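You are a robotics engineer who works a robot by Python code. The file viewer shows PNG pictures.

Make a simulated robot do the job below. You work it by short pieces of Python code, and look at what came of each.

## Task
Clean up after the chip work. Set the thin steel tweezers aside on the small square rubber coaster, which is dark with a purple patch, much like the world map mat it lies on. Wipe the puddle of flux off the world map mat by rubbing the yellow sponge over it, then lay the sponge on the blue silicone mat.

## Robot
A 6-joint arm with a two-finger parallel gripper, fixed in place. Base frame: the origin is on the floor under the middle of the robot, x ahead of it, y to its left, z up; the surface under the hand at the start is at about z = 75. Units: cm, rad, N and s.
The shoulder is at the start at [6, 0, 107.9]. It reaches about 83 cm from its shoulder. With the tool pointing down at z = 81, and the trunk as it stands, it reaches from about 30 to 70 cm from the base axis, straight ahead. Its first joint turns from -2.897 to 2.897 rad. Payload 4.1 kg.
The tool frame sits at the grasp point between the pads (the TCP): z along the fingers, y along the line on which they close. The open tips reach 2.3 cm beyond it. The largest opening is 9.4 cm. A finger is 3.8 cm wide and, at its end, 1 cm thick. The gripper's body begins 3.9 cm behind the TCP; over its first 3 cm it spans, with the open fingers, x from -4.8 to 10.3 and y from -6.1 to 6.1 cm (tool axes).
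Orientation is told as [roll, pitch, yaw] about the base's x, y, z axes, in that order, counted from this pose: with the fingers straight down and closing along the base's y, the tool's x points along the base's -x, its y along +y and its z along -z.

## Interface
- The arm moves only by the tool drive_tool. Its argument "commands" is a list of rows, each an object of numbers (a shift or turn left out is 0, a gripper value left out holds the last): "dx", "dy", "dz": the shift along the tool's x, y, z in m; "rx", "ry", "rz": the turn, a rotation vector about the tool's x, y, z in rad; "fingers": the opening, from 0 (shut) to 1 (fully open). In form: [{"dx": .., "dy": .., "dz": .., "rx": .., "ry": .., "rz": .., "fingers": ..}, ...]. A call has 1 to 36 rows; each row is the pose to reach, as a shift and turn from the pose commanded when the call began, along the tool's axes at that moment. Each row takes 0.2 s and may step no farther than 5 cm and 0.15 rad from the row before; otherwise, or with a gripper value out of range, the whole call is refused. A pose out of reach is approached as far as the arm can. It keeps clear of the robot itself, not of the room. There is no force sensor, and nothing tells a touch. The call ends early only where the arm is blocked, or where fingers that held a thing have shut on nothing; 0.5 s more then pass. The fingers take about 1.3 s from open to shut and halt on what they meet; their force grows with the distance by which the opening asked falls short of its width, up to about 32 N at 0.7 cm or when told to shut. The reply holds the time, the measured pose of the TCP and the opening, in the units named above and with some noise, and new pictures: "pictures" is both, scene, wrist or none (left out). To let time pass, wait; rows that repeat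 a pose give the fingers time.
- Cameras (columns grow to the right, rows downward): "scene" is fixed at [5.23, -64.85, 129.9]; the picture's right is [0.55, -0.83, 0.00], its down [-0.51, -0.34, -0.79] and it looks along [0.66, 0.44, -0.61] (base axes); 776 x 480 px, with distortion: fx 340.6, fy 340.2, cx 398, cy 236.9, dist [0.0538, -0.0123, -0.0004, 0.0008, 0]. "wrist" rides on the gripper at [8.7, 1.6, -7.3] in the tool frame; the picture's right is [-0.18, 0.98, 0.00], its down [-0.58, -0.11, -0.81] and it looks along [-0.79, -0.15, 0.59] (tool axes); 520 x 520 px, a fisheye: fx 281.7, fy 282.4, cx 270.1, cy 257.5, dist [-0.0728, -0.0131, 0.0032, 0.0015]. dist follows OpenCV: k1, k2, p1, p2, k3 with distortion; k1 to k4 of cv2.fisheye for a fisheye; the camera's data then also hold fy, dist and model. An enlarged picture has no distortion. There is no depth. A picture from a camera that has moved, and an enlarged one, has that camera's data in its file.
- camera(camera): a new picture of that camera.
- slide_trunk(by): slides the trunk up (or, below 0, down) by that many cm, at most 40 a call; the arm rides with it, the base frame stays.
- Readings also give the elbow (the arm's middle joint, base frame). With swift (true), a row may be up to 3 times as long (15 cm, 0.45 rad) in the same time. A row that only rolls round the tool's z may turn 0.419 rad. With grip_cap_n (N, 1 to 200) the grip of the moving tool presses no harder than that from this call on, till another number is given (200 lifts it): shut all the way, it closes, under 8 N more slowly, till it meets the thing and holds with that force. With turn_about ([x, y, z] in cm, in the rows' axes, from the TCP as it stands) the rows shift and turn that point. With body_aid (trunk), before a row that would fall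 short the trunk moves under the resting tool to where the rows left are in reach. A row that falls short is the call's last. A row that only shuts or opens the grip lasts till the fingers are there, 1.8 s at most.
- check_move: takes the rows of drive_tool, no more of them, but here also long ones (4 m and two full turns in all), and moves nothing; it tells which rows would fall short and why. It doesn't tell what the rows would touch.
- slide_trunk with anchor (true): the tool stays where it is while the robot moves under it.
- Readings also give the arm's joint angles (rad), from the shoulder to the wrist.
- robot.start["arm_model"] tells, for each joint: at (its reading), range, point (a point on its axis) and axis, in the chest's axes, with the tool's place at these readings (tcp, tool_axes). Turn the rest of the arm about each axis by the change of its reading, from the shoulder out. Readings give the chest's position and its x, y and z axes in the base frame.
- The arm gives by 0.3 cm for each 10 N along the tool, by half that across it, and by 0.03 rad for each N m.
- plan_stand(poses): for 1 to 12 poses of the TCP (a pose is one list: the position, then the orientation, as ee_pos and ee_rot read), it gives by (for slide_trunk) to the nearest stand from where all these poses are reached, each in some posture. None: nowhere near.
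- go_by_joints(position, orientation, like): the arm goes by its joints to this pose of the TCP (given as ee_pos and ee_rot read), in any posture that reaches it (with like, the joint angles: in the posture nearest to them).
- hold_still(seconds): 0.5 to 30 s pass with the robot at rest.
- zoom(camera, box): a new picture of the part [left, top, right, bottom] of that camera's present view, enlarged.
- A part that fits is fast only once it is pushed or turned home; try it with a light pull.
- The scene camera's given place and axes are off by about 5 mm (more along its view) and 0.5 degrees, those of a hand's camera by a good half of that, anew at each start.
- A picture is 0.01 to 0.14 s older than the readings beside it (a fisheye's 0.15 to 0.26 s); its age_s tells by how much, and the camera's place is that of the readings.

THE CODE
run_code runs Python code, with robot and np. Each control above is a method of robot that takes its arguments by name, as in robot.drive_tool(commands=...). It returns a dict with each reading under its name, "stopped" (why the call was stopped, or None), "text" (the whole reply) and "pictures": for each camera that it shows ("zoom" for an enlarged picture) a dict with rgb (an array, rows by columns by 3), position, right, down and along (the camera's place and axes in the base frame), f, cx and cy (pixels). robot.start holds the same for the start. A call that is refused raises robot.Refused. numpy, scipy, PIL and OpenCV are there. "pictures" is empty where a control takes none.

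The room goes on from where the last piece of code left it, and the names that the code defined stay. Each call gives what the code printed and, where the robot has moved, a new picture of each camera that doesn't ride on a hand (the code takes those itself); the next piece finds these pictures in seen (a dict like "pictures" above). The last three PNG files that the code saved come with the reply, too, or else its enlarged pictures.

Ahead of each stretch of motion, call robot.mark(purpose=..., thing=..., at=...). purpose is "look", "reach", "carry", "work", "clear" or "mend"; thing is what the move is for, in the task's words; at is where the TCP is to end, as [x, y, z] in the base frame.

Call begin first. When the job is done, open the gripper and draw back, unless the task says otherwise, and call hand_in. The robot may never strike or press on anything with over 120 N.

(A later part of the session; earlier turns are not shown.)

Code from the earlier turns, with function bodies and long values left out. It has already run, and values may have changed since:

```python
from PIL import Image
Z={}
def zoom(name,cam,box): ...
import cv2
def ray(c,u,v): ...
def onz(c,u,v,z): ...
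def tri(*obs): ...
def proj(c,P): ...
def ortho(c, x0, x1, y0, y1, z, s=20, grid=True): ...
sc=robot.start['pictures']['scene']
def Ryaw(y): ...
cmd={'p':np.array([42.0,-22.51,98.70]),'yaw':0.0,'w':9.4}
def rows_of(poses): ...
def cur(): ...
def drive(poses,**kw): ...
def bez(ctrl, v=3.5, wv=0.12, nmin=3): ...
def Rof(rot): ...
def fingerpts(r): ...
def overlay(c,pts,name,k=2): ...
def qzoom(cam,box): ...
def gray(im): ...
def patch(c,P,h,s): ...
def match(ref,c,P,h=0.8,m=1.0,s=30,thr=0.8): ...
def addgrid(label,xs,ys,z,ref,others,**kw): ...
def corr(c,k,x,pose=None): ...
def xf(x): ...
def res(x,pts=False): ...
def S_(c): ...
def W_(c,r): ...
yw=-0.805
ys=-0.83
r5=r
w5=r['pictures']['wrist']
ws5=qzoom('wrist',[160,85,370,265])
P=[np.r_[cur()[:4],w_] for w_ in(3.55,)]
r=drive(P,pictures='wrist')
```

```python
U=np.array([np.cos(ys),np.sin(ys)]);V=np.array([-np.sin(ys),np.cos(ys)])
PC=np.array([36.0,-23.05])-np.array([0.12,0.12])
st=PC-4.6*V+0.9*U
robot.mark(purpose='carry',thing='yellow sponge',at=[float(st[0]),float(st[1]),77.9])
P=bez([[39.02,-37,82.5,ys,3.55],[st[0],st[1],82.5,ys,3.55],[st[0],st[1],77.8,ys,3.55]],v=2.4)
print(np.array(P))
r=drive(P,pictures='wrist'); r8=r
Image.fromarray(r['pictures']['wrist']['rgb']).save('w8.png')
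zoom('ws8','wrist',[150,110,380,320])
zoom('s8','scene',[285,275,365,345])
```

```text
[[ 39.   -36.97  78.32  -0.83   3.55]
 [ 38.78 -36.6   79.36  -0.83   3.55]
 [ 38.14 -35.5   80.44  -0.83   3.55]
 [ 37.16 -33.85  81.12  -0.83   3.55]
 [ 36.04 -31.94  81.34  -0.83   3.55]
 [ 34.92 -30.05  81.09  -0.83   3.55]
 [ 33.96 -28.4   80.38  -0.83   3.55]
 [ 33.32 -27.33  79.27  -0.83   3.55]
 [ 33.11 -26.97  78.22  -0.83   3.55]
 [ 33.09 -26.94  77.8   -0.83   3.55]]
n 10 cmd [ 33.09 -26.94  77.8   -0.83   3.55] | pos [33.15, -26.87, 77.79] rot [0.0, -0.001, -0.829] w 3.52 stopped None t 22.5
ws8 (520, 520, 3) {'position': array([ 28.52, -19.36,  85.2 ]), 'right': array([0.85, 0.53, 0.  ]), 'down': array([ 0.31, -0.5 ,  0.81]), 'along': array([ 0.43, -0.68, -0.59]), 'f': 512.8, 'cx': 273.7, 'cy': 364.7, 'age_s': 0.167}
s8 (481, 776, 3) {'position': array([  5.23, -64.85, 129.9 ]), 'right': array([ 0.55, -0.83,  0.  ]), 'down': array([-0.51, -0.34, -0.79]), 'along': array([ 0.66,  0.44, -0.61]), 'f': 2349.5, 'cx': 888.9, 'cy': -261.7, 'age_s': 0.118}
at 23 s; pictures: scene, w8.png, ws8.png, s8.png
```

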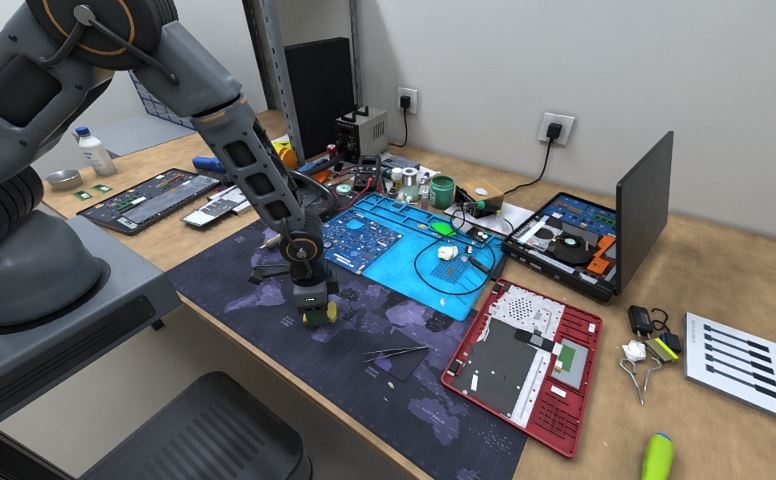

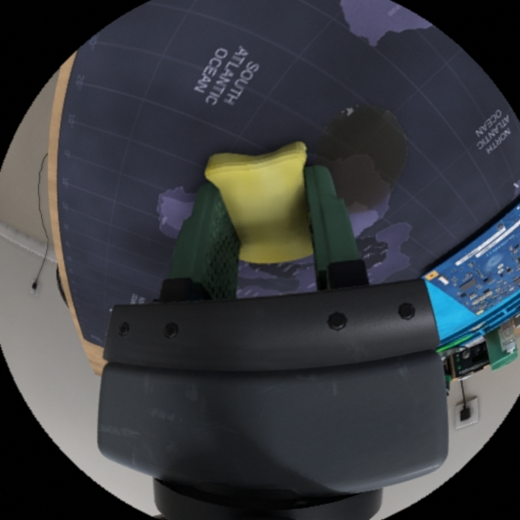

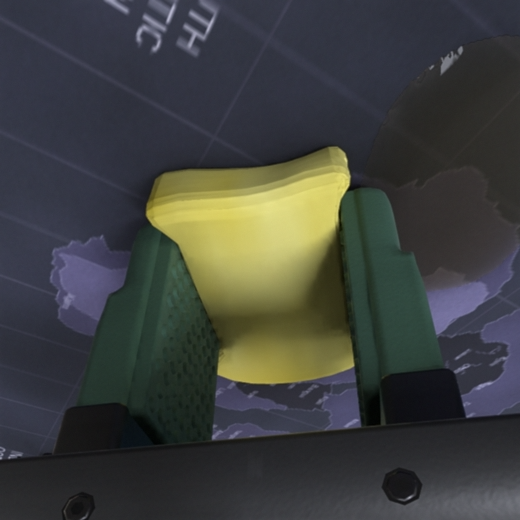

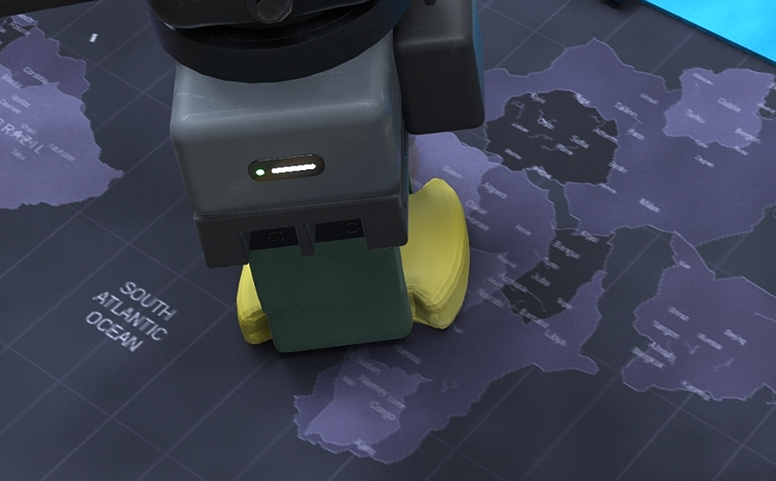

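```python
def strokes(pts,z,w,n=7):
    out=[];a=cmd['p'][:2].copy()
    for v_,u_ in pts:
        b_=PC+v_*V+u_*U
        for k in range(1,n+1):
            e=(1-np.cos(np.pi*k/n))/2; eu=min(1,k/2.5)
            d=b_-a;q=a+(d@V)*V*e+(d@U)*U*eu
            out.append(np.r_[q,z,ys,w])
        a=b_
    return out
P=strokes([(4.2,0.9),(-4.2,0),(4.8,-0.9)],77.8,3.55)
robot.mark(purpose='work',thing='puddle of flux',at=[float(x) for x in P[-1][:3]])
r=drive(P,pictures='wrist'); r9=r
Image.fromarray(r['pictures']['wrist']['rgb']).save('w9.png')
zoom('ws9','wrist',[120,110,380,320])
zoom('s9','scene',[285,265,365,335])
```

```text
n 21 cmd [ 38.81 -19.27  77.8   -0.83   3.55] | pos [38.86, -19.18, 77.78] rot [0.001, -0.002, -0.826] w 3.64 stopped None t 27.4
ws9 (520, 520, 3) {'position': array([ 34.15, -11.68,  85.15]), 'right': array([0.85, 0.53, 0.  ]), 'down': array([ 0.31, -0.5 ,  0.81]), 'along': array([ 0.43, -0.68, -0.59]), 'f': 435.9, 'cx': 310.6, 'cy': 355.7, 'age_s': 0.19}
s9 (481, 776, 3) {'position': array([  5.23, -64.85, 129.9 ]), 'right': array([ 0.55, -0.83,  0.  ]), 'down': array([-0.51, -0.34, -0.79]), 'along': array([ 0.66,  0.44, -0.61]), 'f': 2346.8, 'cx': 888.6, 'cy': -192.9, 'age_s': 0.107}
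at 27 s; pictures: scene, w9.png, ws9.png, s9.png
```

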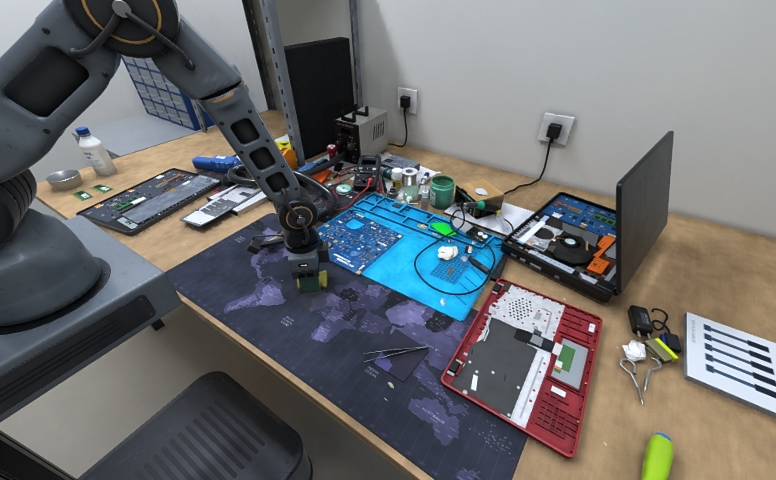

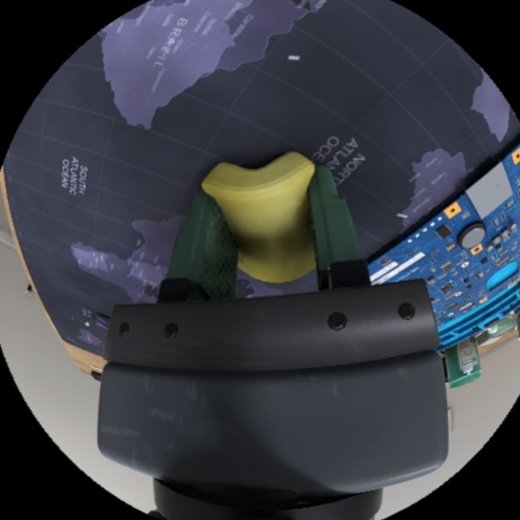

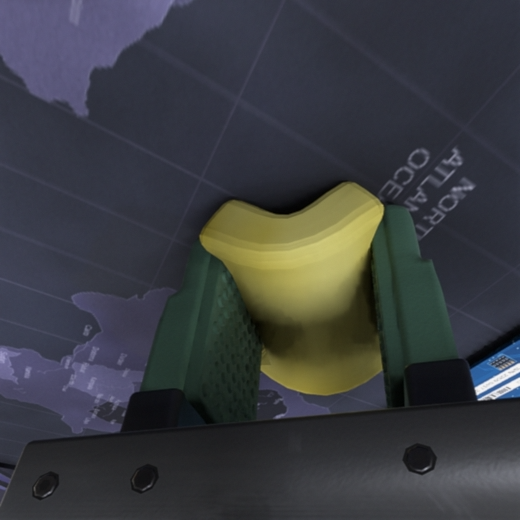

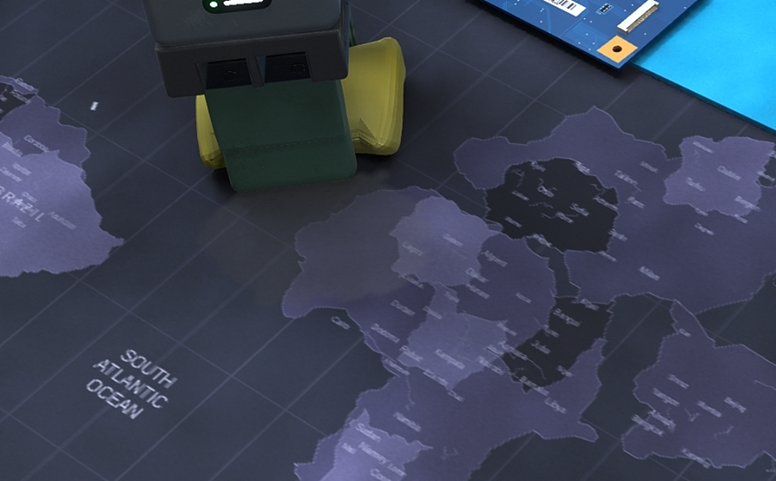

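```python
def film(name,n=4):
    zs=[qzoom('scene',[275,268,355,335]) for _ in range(n)]
    c=dict(zs[0]);c['rgb']=np.mean([z['rgb'] for z in zs],0).astype(np.float32)
    o=ortho(S_(c),28,44,-31,-15,75.15,40,grid=False)
    s=cv2.GaussianBlur(o,(0,0),3)
    ratio=(s[...,0]+s[...,1])/2/np.maximum(s[...,2],1)
    a=np.clip((o-30)*3,0,255).astype(np.uint8)
    b_=cv2.applyColorMap(np.clip((ratio-0.66)/0.25*255,0,255).astype(np.uint8),cv2.COLORMAP_VIRIDIS)[...,::-1]
    Image.fromarray(np.hstack([a,b_])).save(name)
    return ratio
f1=film('f1.png')
print(f1[330:380,230:290].mean(),f1[330:380,100:160].mean())
zoom('s9b','scene',[292,262,336,298])
```

```text
0.82450014 0.7491168
s9b (481, 776, 3) {'position': array([  5.23, -64.85, 129.9 ]), 'right': array([ 0.55, -0.83,  0.  ]), 'down': array([-0.51, -0.34, -0.79]), 'along': array([ 0.66,  0.44, -0.61]), 'f': 4558.6, 'cx': 1507.9, 'cy': -335.3, 'age_s': 0.107}
at 27 s; pictures: f1.png, s9b.png
```

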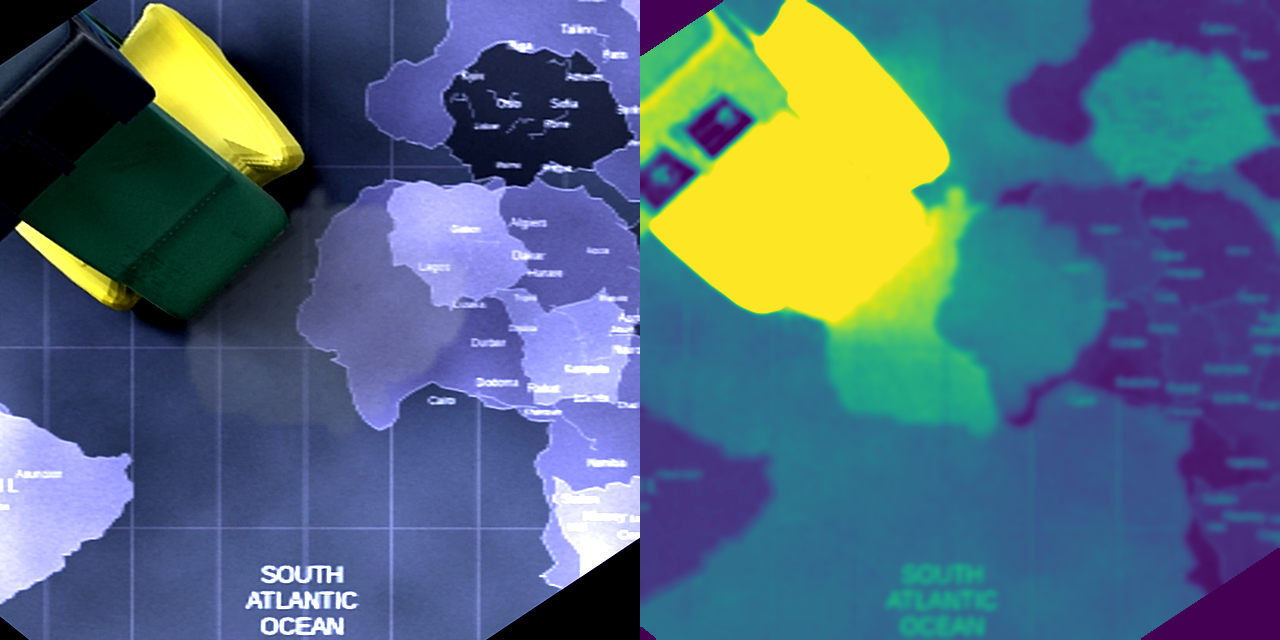

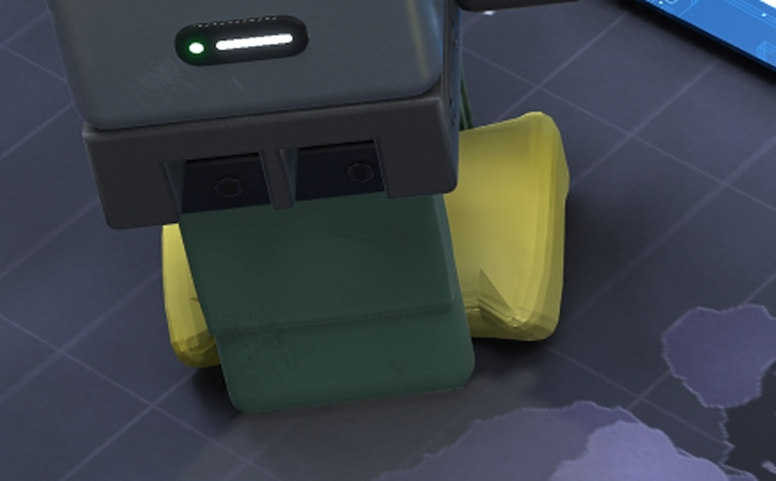

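```python
P=strokes([(-4.2,-1.9),(4.2,-1.7),(-4.2,-0.3),(4.2,1.3),(-4.2,1.3),(5.8,-0.2)],77.77,3.55,n=6)
robot.mark(purpose='work',thing='puddle of flux',at=[float(x) for x in P[-1][:3]])
r=drive(P,pictures='wrist'); r10=r
zoom('ws10','wrist',[120,110,380,320])
zoom('s10','scene',[285,265,365,335])
f2=film('f2.png')
print(f2[330:380,230:290].mean(),f2[330:380,100:160].mean())
```

```text
n 36 cmd [ 40.03 -19.11  77.77  -0.83   3.55] | pos [40.13, -19.04, 77.7] rot [0.001, 0.0, -0.826] w 3.64 stopped None t 35.0
ws10 (520, 520, 3) {'position': array([ 35.38, -11.49,  85.12]), 'right': array([0.85, 0.53, 0.  ]), 'down': array([ 0.31, -0.5 ,  0.81]), 'along': array([ 0.43, -0.68, -0.59]), 'f': 435.9, 'cx': 310.6, 'cy': 355.7, 'age_s': 0.166}
s10 (481, 776, 3) {'position': array([  5.23, -64.85, 129.9 ]), 'right': array([ 0.55, -0.83,  0.  ]), 'down': array([-0.51, -0.34, -0.79]), 'along': array([ 0.66,  0.44, -0.61]), 'f': 2346.8, 'cx': 888.6, 'cy': -192.9, 'age_s': 0.117}
0.7902173 0.7371321
at 35 s; pictures: scene, ws10.png, s10.png, f2.png
```

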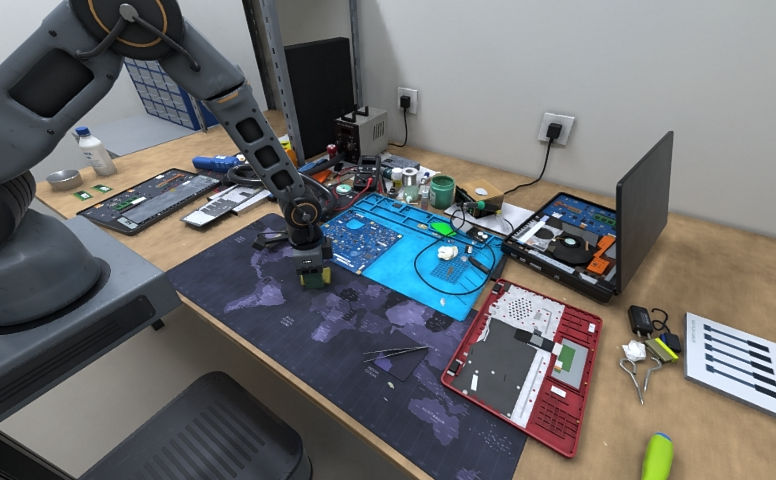

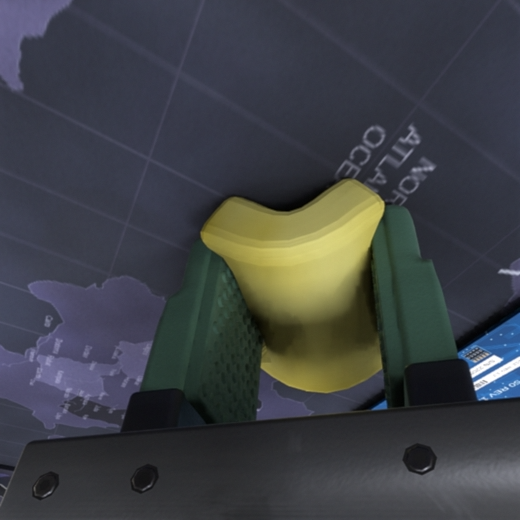

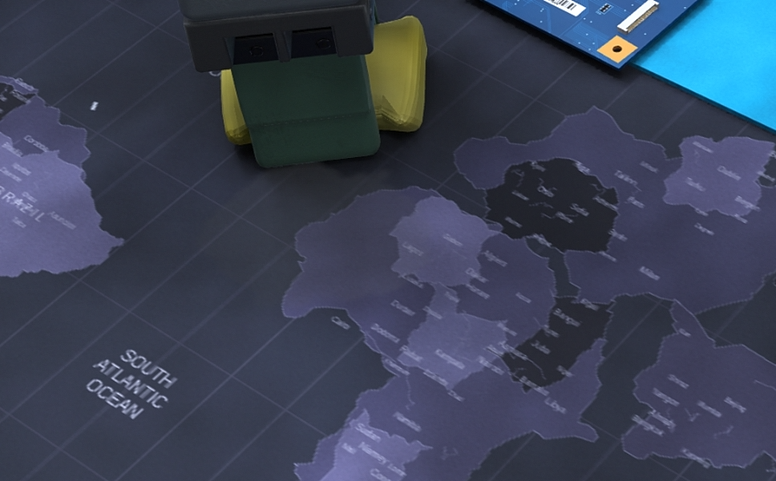

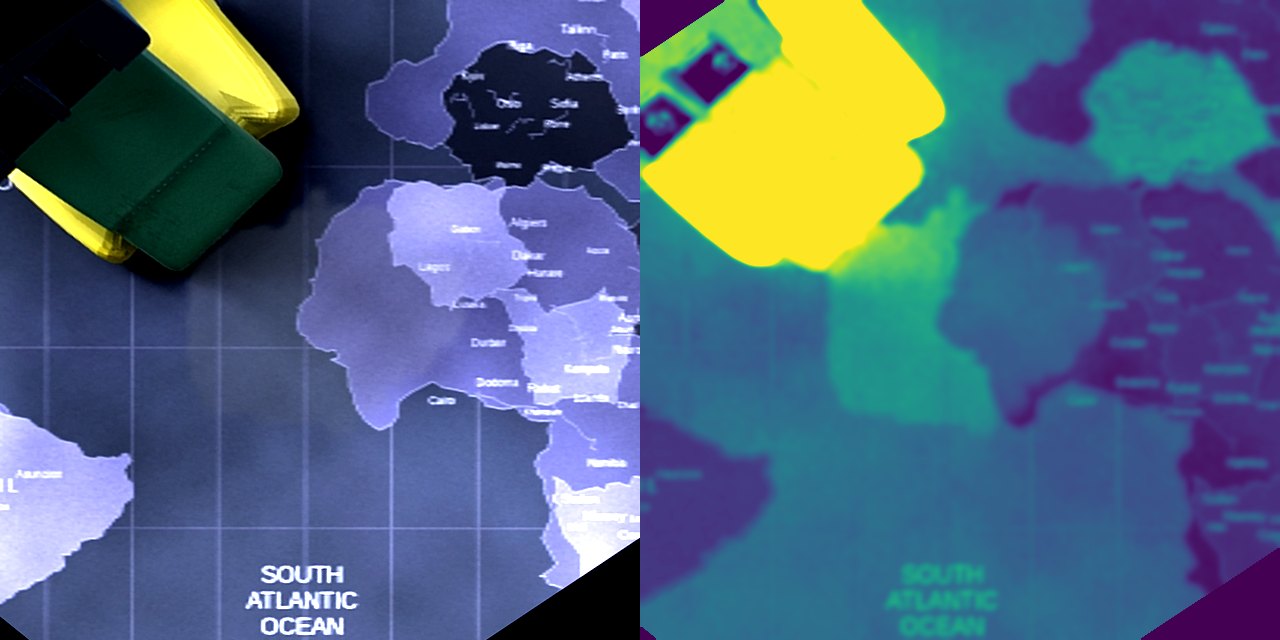

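```python
P=strokes([(-3.3,-1.6),(3.6,-1.6),(-3.3,-0.3),(3.6,1.1),(-3.3,1.1),(5.8,-0.2)],77.65,3.1,n=6)
robot.mark(purpose='work',thing='puddle of flux',at=[float(x) for x in P[-1][:3]])
r=drive(P,pictures='wrist'); r11=r
zoom('ws11','wrist',[120,110,380,320])
zoom('s11','scene',[285,265,365,335])
f3=film('f3.png')
print(f3[330:380,230:290].mean(),f3[330:380,100:160].mean())
```

```text
n 36 cmd [ 40.03 -19.11  77.65  -0.83   3.1 ] | pos [40.19, -19.01, 77.68] rot [0.002, -0.006, -0.834] w 3.1 stopped None t 42.7
ws11 (520, 520, 3) {'position': array([ 35.54, -11.56,  85.15]), 'right': array([0.85, 0.52, 0.  ]), 'down': array([ 0.31, -0.5 ,  0.81]), 'along': array([ 0.42, -0.69, -0.59]), 'f': 435.9, 'cx': 310.6, 'cy': 355.7, 'age_s': 0.176}
s11 (481, 776, 3) {'position': array([  5.23, -64.85, 129.9 ]), 'right': array([ 0.55, -0.83,  0.  ]), 'down': array([-0.51, -0.34, -0.79]), 'along': array([ 0.66,  0.44, -0.61]), 'f': 2346.8, 'cx': 888.6, 'cy': -192.9, 'age_s': 0.093}
0.7674204 0.73653567
at 43 s; pictures: scene, ws11.png, s11.png, f3.png
```

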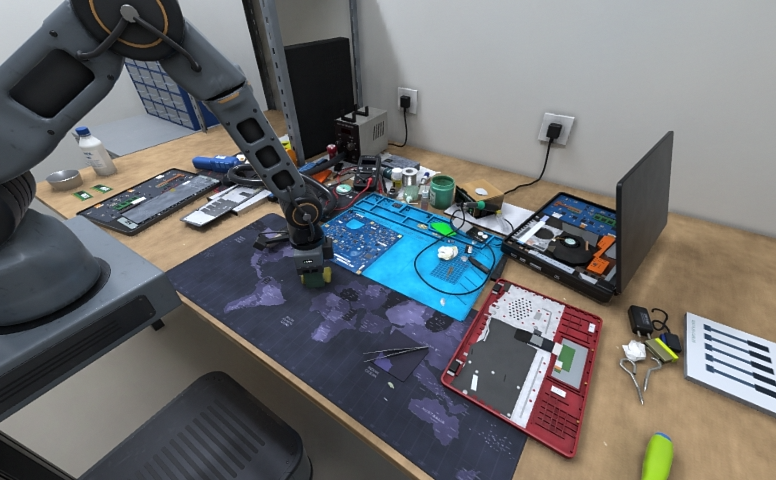

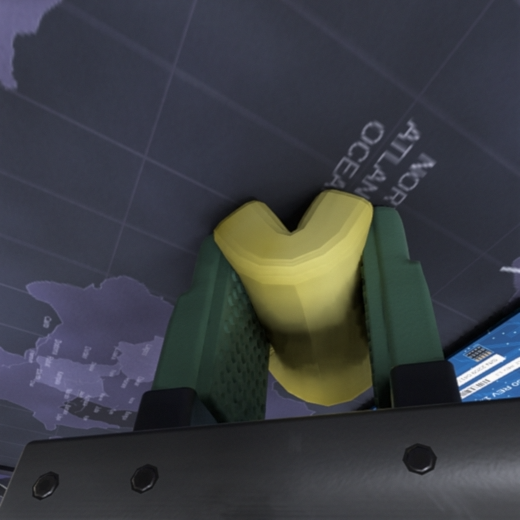

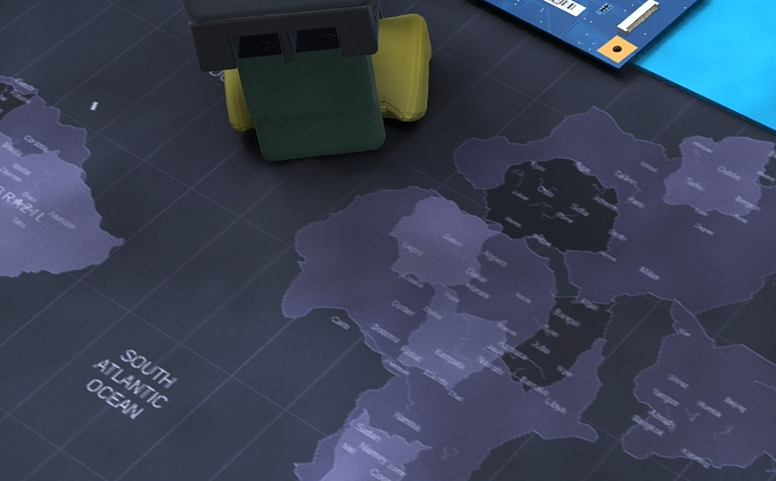

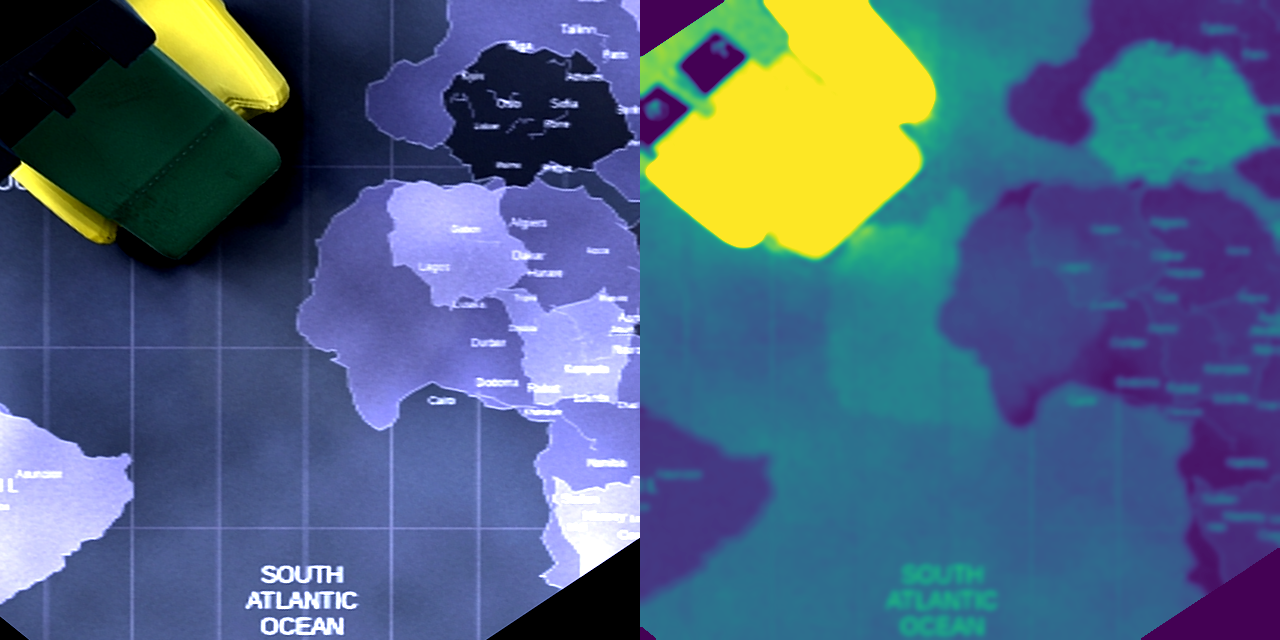

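```python
P=strokes([(-3.3,-1.6),(3.8,-1.6),(-3.3,-0.3),(3.8,1.1),(-3.3,1.1),(5.8,-0.2)],77.65,3.55,n=6)
robot.mark(purpose='work',thing='puddle of flux',at=[float(x) for x in P[-1][:3]])
r=drive(P,pictures='wrist'); r12=r
zoom('ws12','wrist',[120,110,380,320])
zoom('s12','scene',[285,265,365,335])
f4=film('f4.png')
print(f4[330:380,230:290].mean(),f4[330:380,100:160].mean())
```

```text
n 36 cmd [ 40.03 -19.11  77.65  -0.83   3.55] | pos [39.91, -19.23, 77.76] rot [0.0, -0.002, -0.829] w 3.59 stopped None t 50.2
ws12 (520, 520, 3) {'position': array([ 35.29, -11.53,  85.15]), 'right': array([0.85, 0.53, 0.  ]), 'down': array([ 0.31, -0.5 ,  0.81]), 'along': array([ 0.43, -0.69, -0.59]), 'f': 435.9, 'cx': 310.6, 'cy': 355.7, 'age_s': 0.169}
s12 (481, 776, 3) {'position': array([  5.23, -64.85, 129.9 ]), 'right': array([ 0.55, -0.83,  0.  ]), 'down': array([-0.51, -0.34, -0.79]), 'along': array([ 0.66,  0.44, -0.61]), 'f': 2346.8, 'cx': 888.6, 'cy': -192.9, 'age_s': 0.12}
0.7566107 0.7390008
at 50 s; pictures: scene, ws12.png, s12.png, f4.png
```

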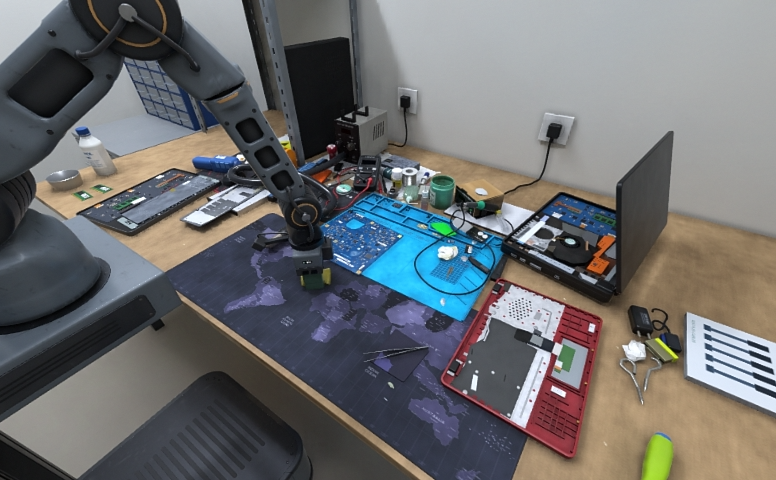

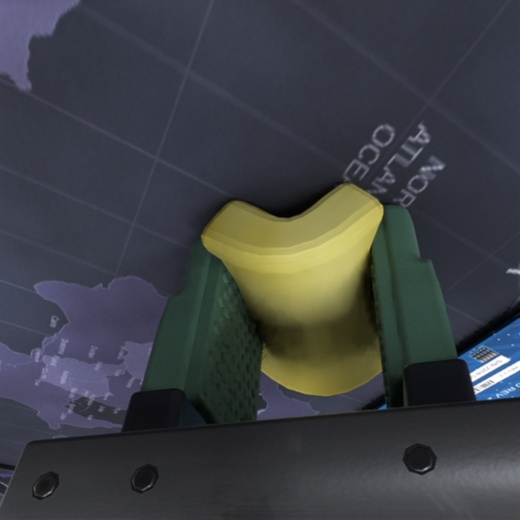

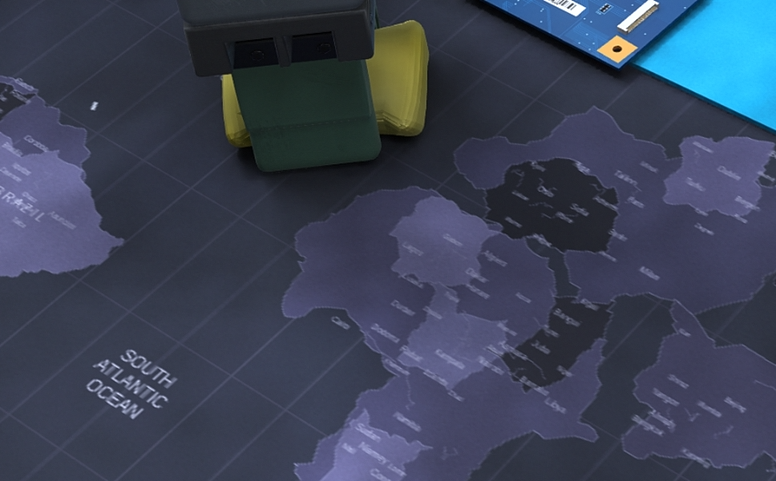

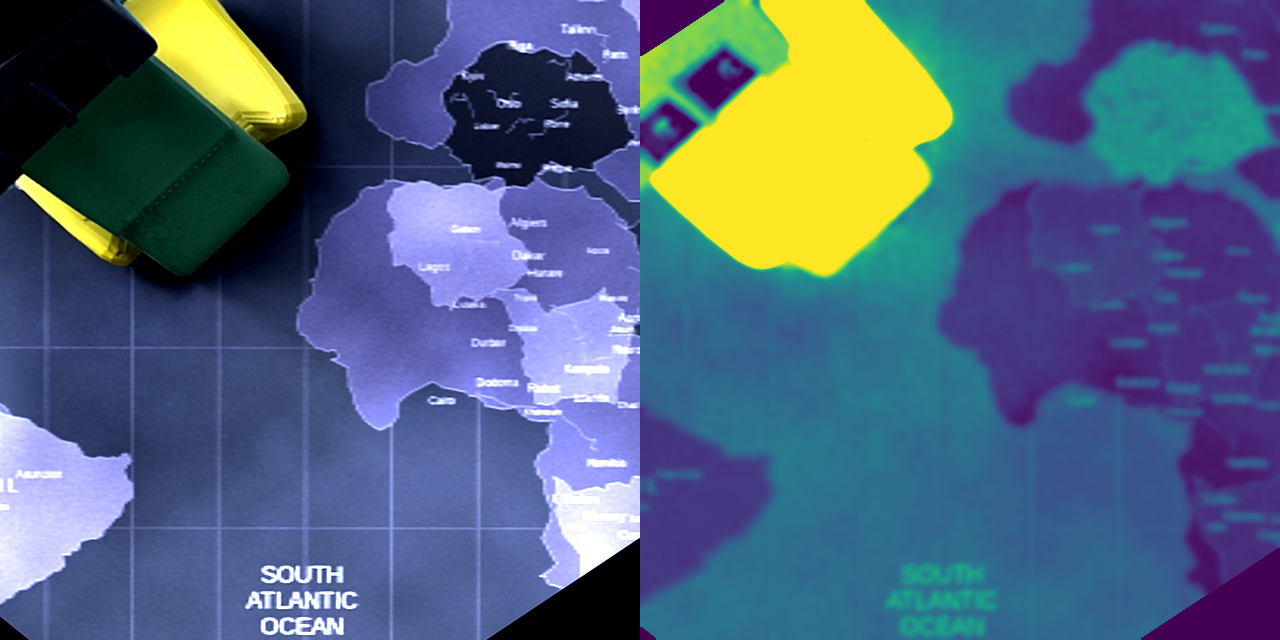

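```python
robot.mark(purpose='carry',thing='yellow sponge',at=[52.3,-32.1,78.0])
P=bez([[40.03,-19.11,85,ys,3.4],[43,-30,84,ys,3.4],[52.25,-32.2,85,ys,3.4],[52.25,-32.2,79.8,ys,3.4]],v=2.8)
print(np.array(P))
r=drive(P,pictures='wrist'); r13=r
Image.fromarray(r['pictures']['wrist']['rgb']).save('w13.png')
zoom('s13','scene',[275,225,445,345])
f5=film('f5.png')
print(f5[330:380,230:290].mean(),f5[330:380,100:160].mean())
```

```text
[[ 40.03 -19.12  78.05  -0.83   3.54]
 [ 40.08 -19.3   79.13  -0.83   3.52]
 [ 40.33 -19.99  80.63  -0.83   3.49]
 [ 40.96 -21.44  82.05  -0.83   3.46]
 [ 42.03 -23.4   83.05  -0.83   3.43]
 [ 43.48 -25.53  83.63  -0.83   3.42]
 [ 45.24 -27.58  83.85  -0.83   3.41]
 [ 47.19 -29.36  83.75  -0.83   3.4 ]
 [ 49.15 -30.76  83.31  -0.83   3.4 ]
 [ 50.86 -31.68  82.46  -0.83   3.4 ]
 [ 51.92 -32.1   81.25  -0.83   3.4 ]
 [ 52.23 -32.19  80.2   -0.83   3.4 ]
 [ 52.25 -32.2   79.8   -0.83   3.4 ]]
n 13 cmd [ 52.25 -32.2   79.8   -0.83   3.4 ] | pos [52.14, -32.29, 79.71] rot [0.0, -0.002, -0.829] w 3.49 stopped None t 53.1
s13 (481, 776, 3) {'position': array([  5.23, -64.85, 129.9 ]), 'right': array([ 0.55, -0.83,  0.  ]), 'down': array([-0.51, -0.34, -0.79]), 'along': array([ 0.66,  0.44, -0.61]), 'f': 1370.0, 'cx': 539.5, 'cy': 47.8, 'age_s': 0.111}
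0.75197023 0.73361766
at 53 s; pictures: scene, w13.png, s13.png, f5.png
```

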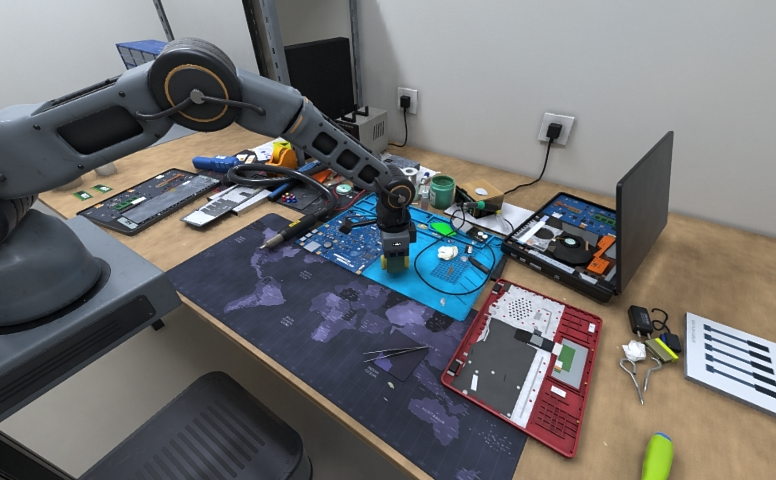

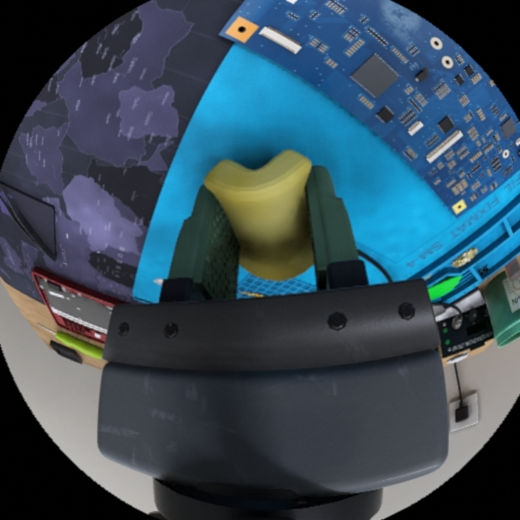

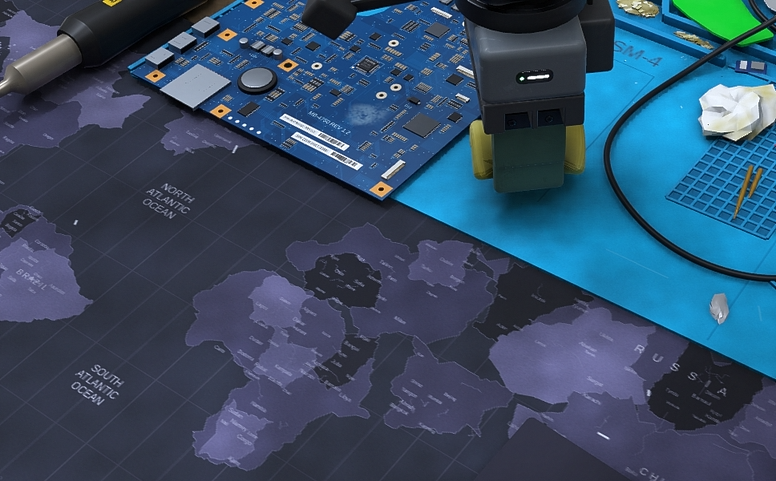

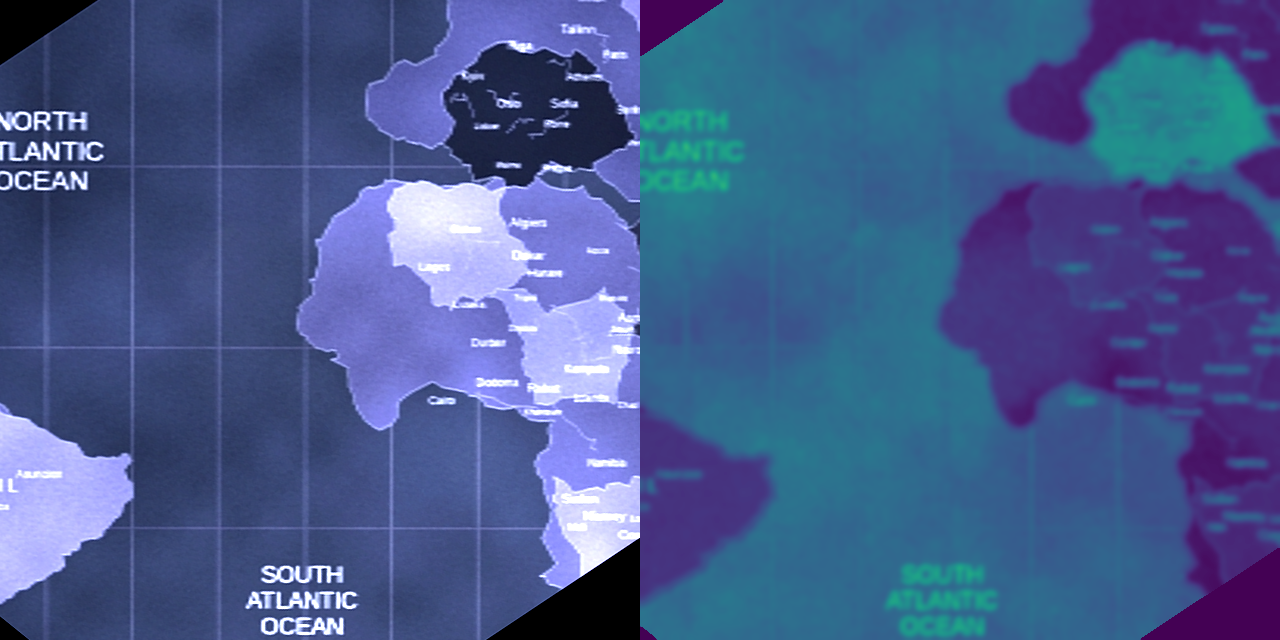

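```python
robot.mark(purpose='carry',thing='yellow sponge',at=[52.35,-32.25,78.0])
r=drive(bez([[52.4,-32.2,78.1,ys,3.4]],v=0.9))
robot.mark(purpose='clear',thing='yellow sponge',at=[52.35,-32.25,78.0])
r=drive([np.r_[cur()[:4],w_] for w_ in(4.1,4.9,5.7,6.5,6.5)],pictures='wrist'); r14=r
zoom('ws14','wrist',[130,100,400,320])
zoom('s14','scene',[360,230,440,295])
```

```text
n 3 cmd [ 52.4  -32.2   78.1   -0.83   3.4 ] | pos [52.33, -32.07, 78.19] rot [0.0, -0.002, -0.829] w 3.49 stopped None t 54.1
n 5 cmd [ 52.4  -32.2   78.1   -0.83   6.5 ] | pos [52.45, -32.15, 78.11] rot [0.0, -0.004, -0.829] w 6.5 stopped None t 56.5
ws14 (520, 520, 3) {'position': array([ 47.65, -24.5 ,  85.57]), 'right': array([0.85, 0.53, 0.  ]), 'down': array([ 0.31, -0.5 ,  0.81]), 'along': array([ 0.43, -0.69, -0.59]), 'f': 409.7, 'cx': 272.6, 'cy': 360.9, 'age_s': 0.183}
s14 (481, 776, 3) {'position': array([  5.23, -64.85, 129.9 ]), 'right': array([ 0.55, -0.83,  0.  ]), 'down': array([-0.51, -0.34, -0.79]), 'along': array([ 0.66,  0.44, -0.61]), 'f': 2518.9, 'cx': 373.2, 'cy': 51.0, 'age_s': 0.1}
at 57 s; pictures: scene, ws14.png, s14.png
```

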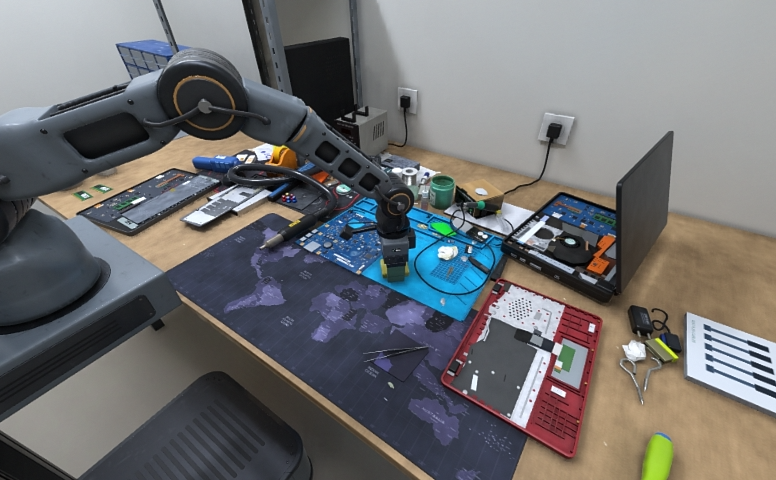

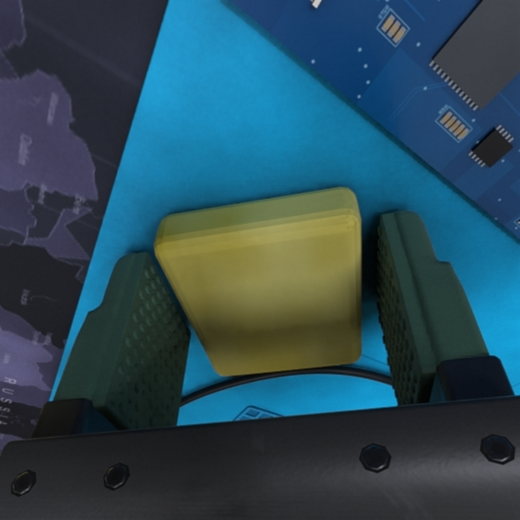

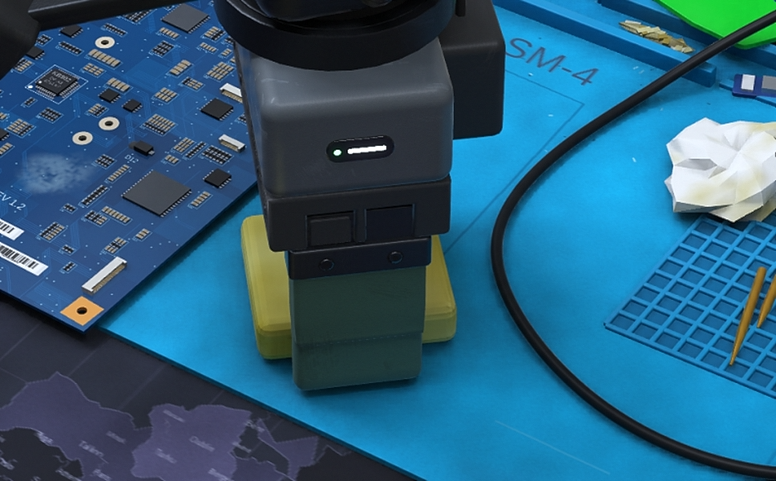

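```python
robot.mark(purpose='clear',thing='yellow sponge',at=[47,-27,96])
r=drive(bez([[52.4,-32.2,86,ys,6.5],[52.4,-32.2,91,ys,9.4],[47,-27,96,ys,9.4]],v=3.5),pictures='both'); r15=r
zoom('e','scene',[280,180,520,400])
Image.fromarray(ortho(S_(Z['e']),25,65,-56,-12,75.4,20)).save('o1.png')
a=sc['rgb'].astype(np.float32);b_=r['pictures']['scene']['rgb'].astype(np.float32)
d=np.abs(cv2.GaussianBlur(a,(0,0),1)-cv2.GaussianBlur(b_,(0,0),1)).max(2)
Image.fromarray(np.clip(d*5,0,255).astype(np.uint8)).save('diff.png')
```

```text
n 9 cmd [ 47.   -27.    96.    -0.83   9.4 ] | pos [47.18, -27.23, 96.02] rot [0.0, 0.0, -0.829] w 9.3 stopped None t 58.8
e (481, 776, 3) {'position': array([  5.23, -64.85, 129.9 ]), 'right': array([ 0.55, -0.83,  0.  ]), 'down': array([-0.51, -0.34, -0.79]), 'along': array([ 0.66,  0.44, -0.61]), 'f': 750.1, 'cx': 383.9, 'cy': 125.1, 'age_s': 0.11}
at 59 s; pictures: scene, e.png, o1.png, diff.png
```

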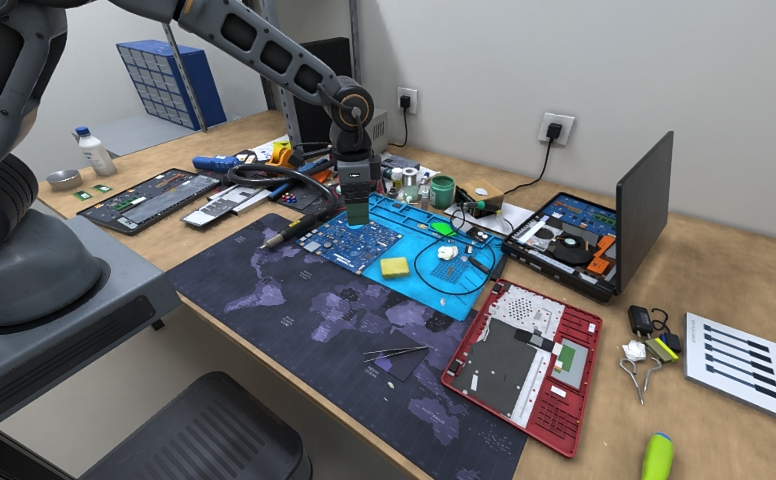

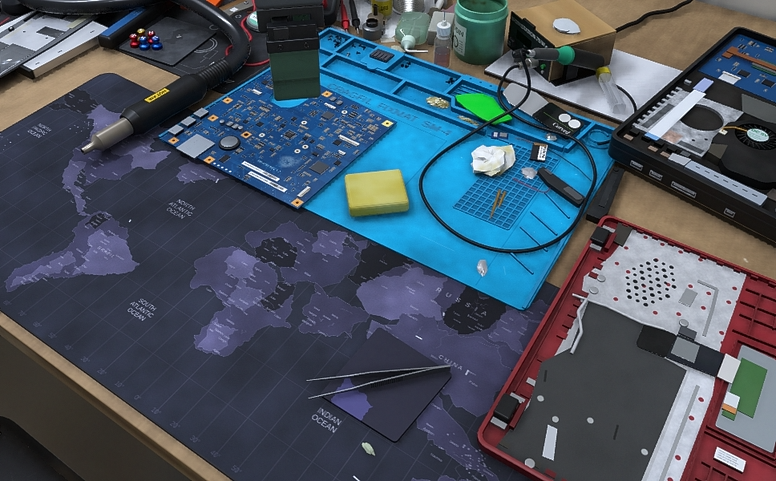

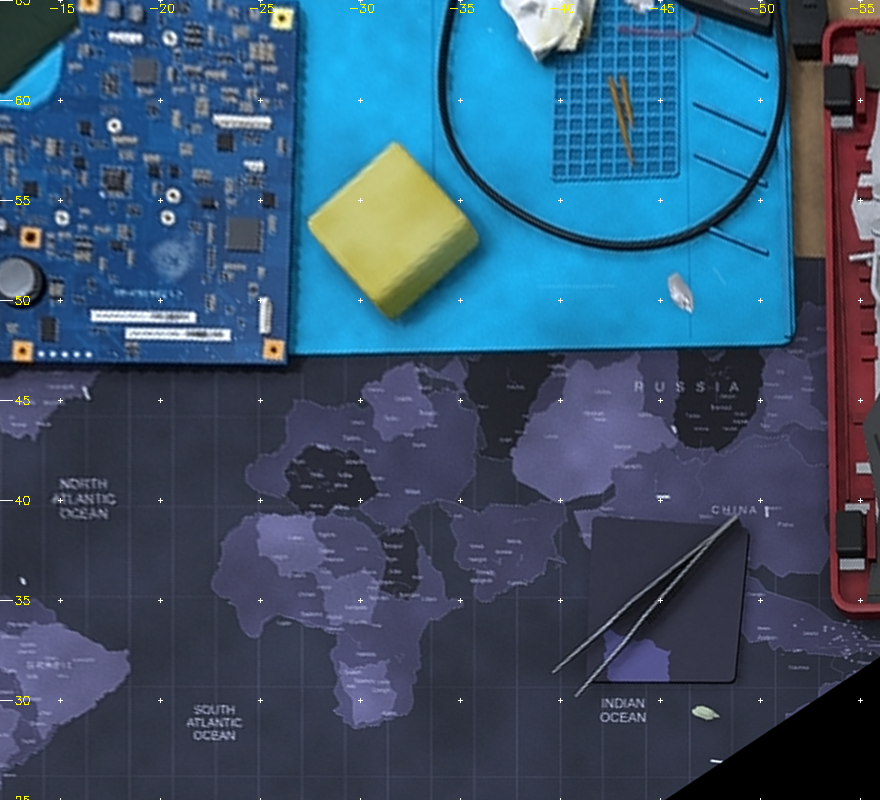

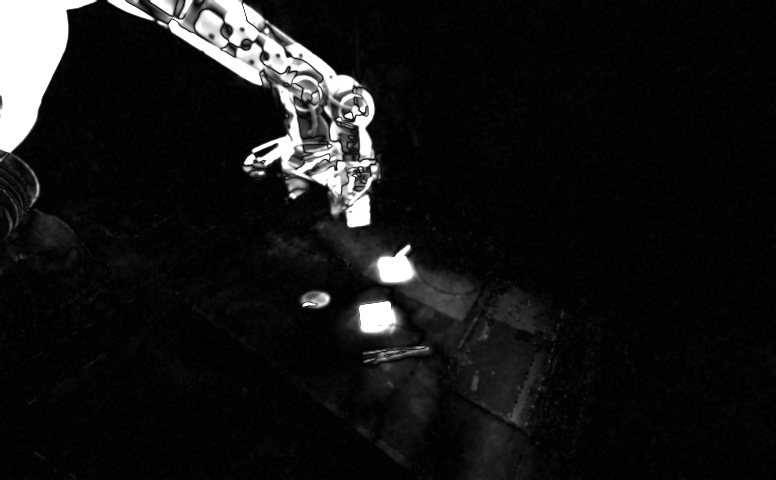

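Request:
hand_in()

```text
Handed in.
```

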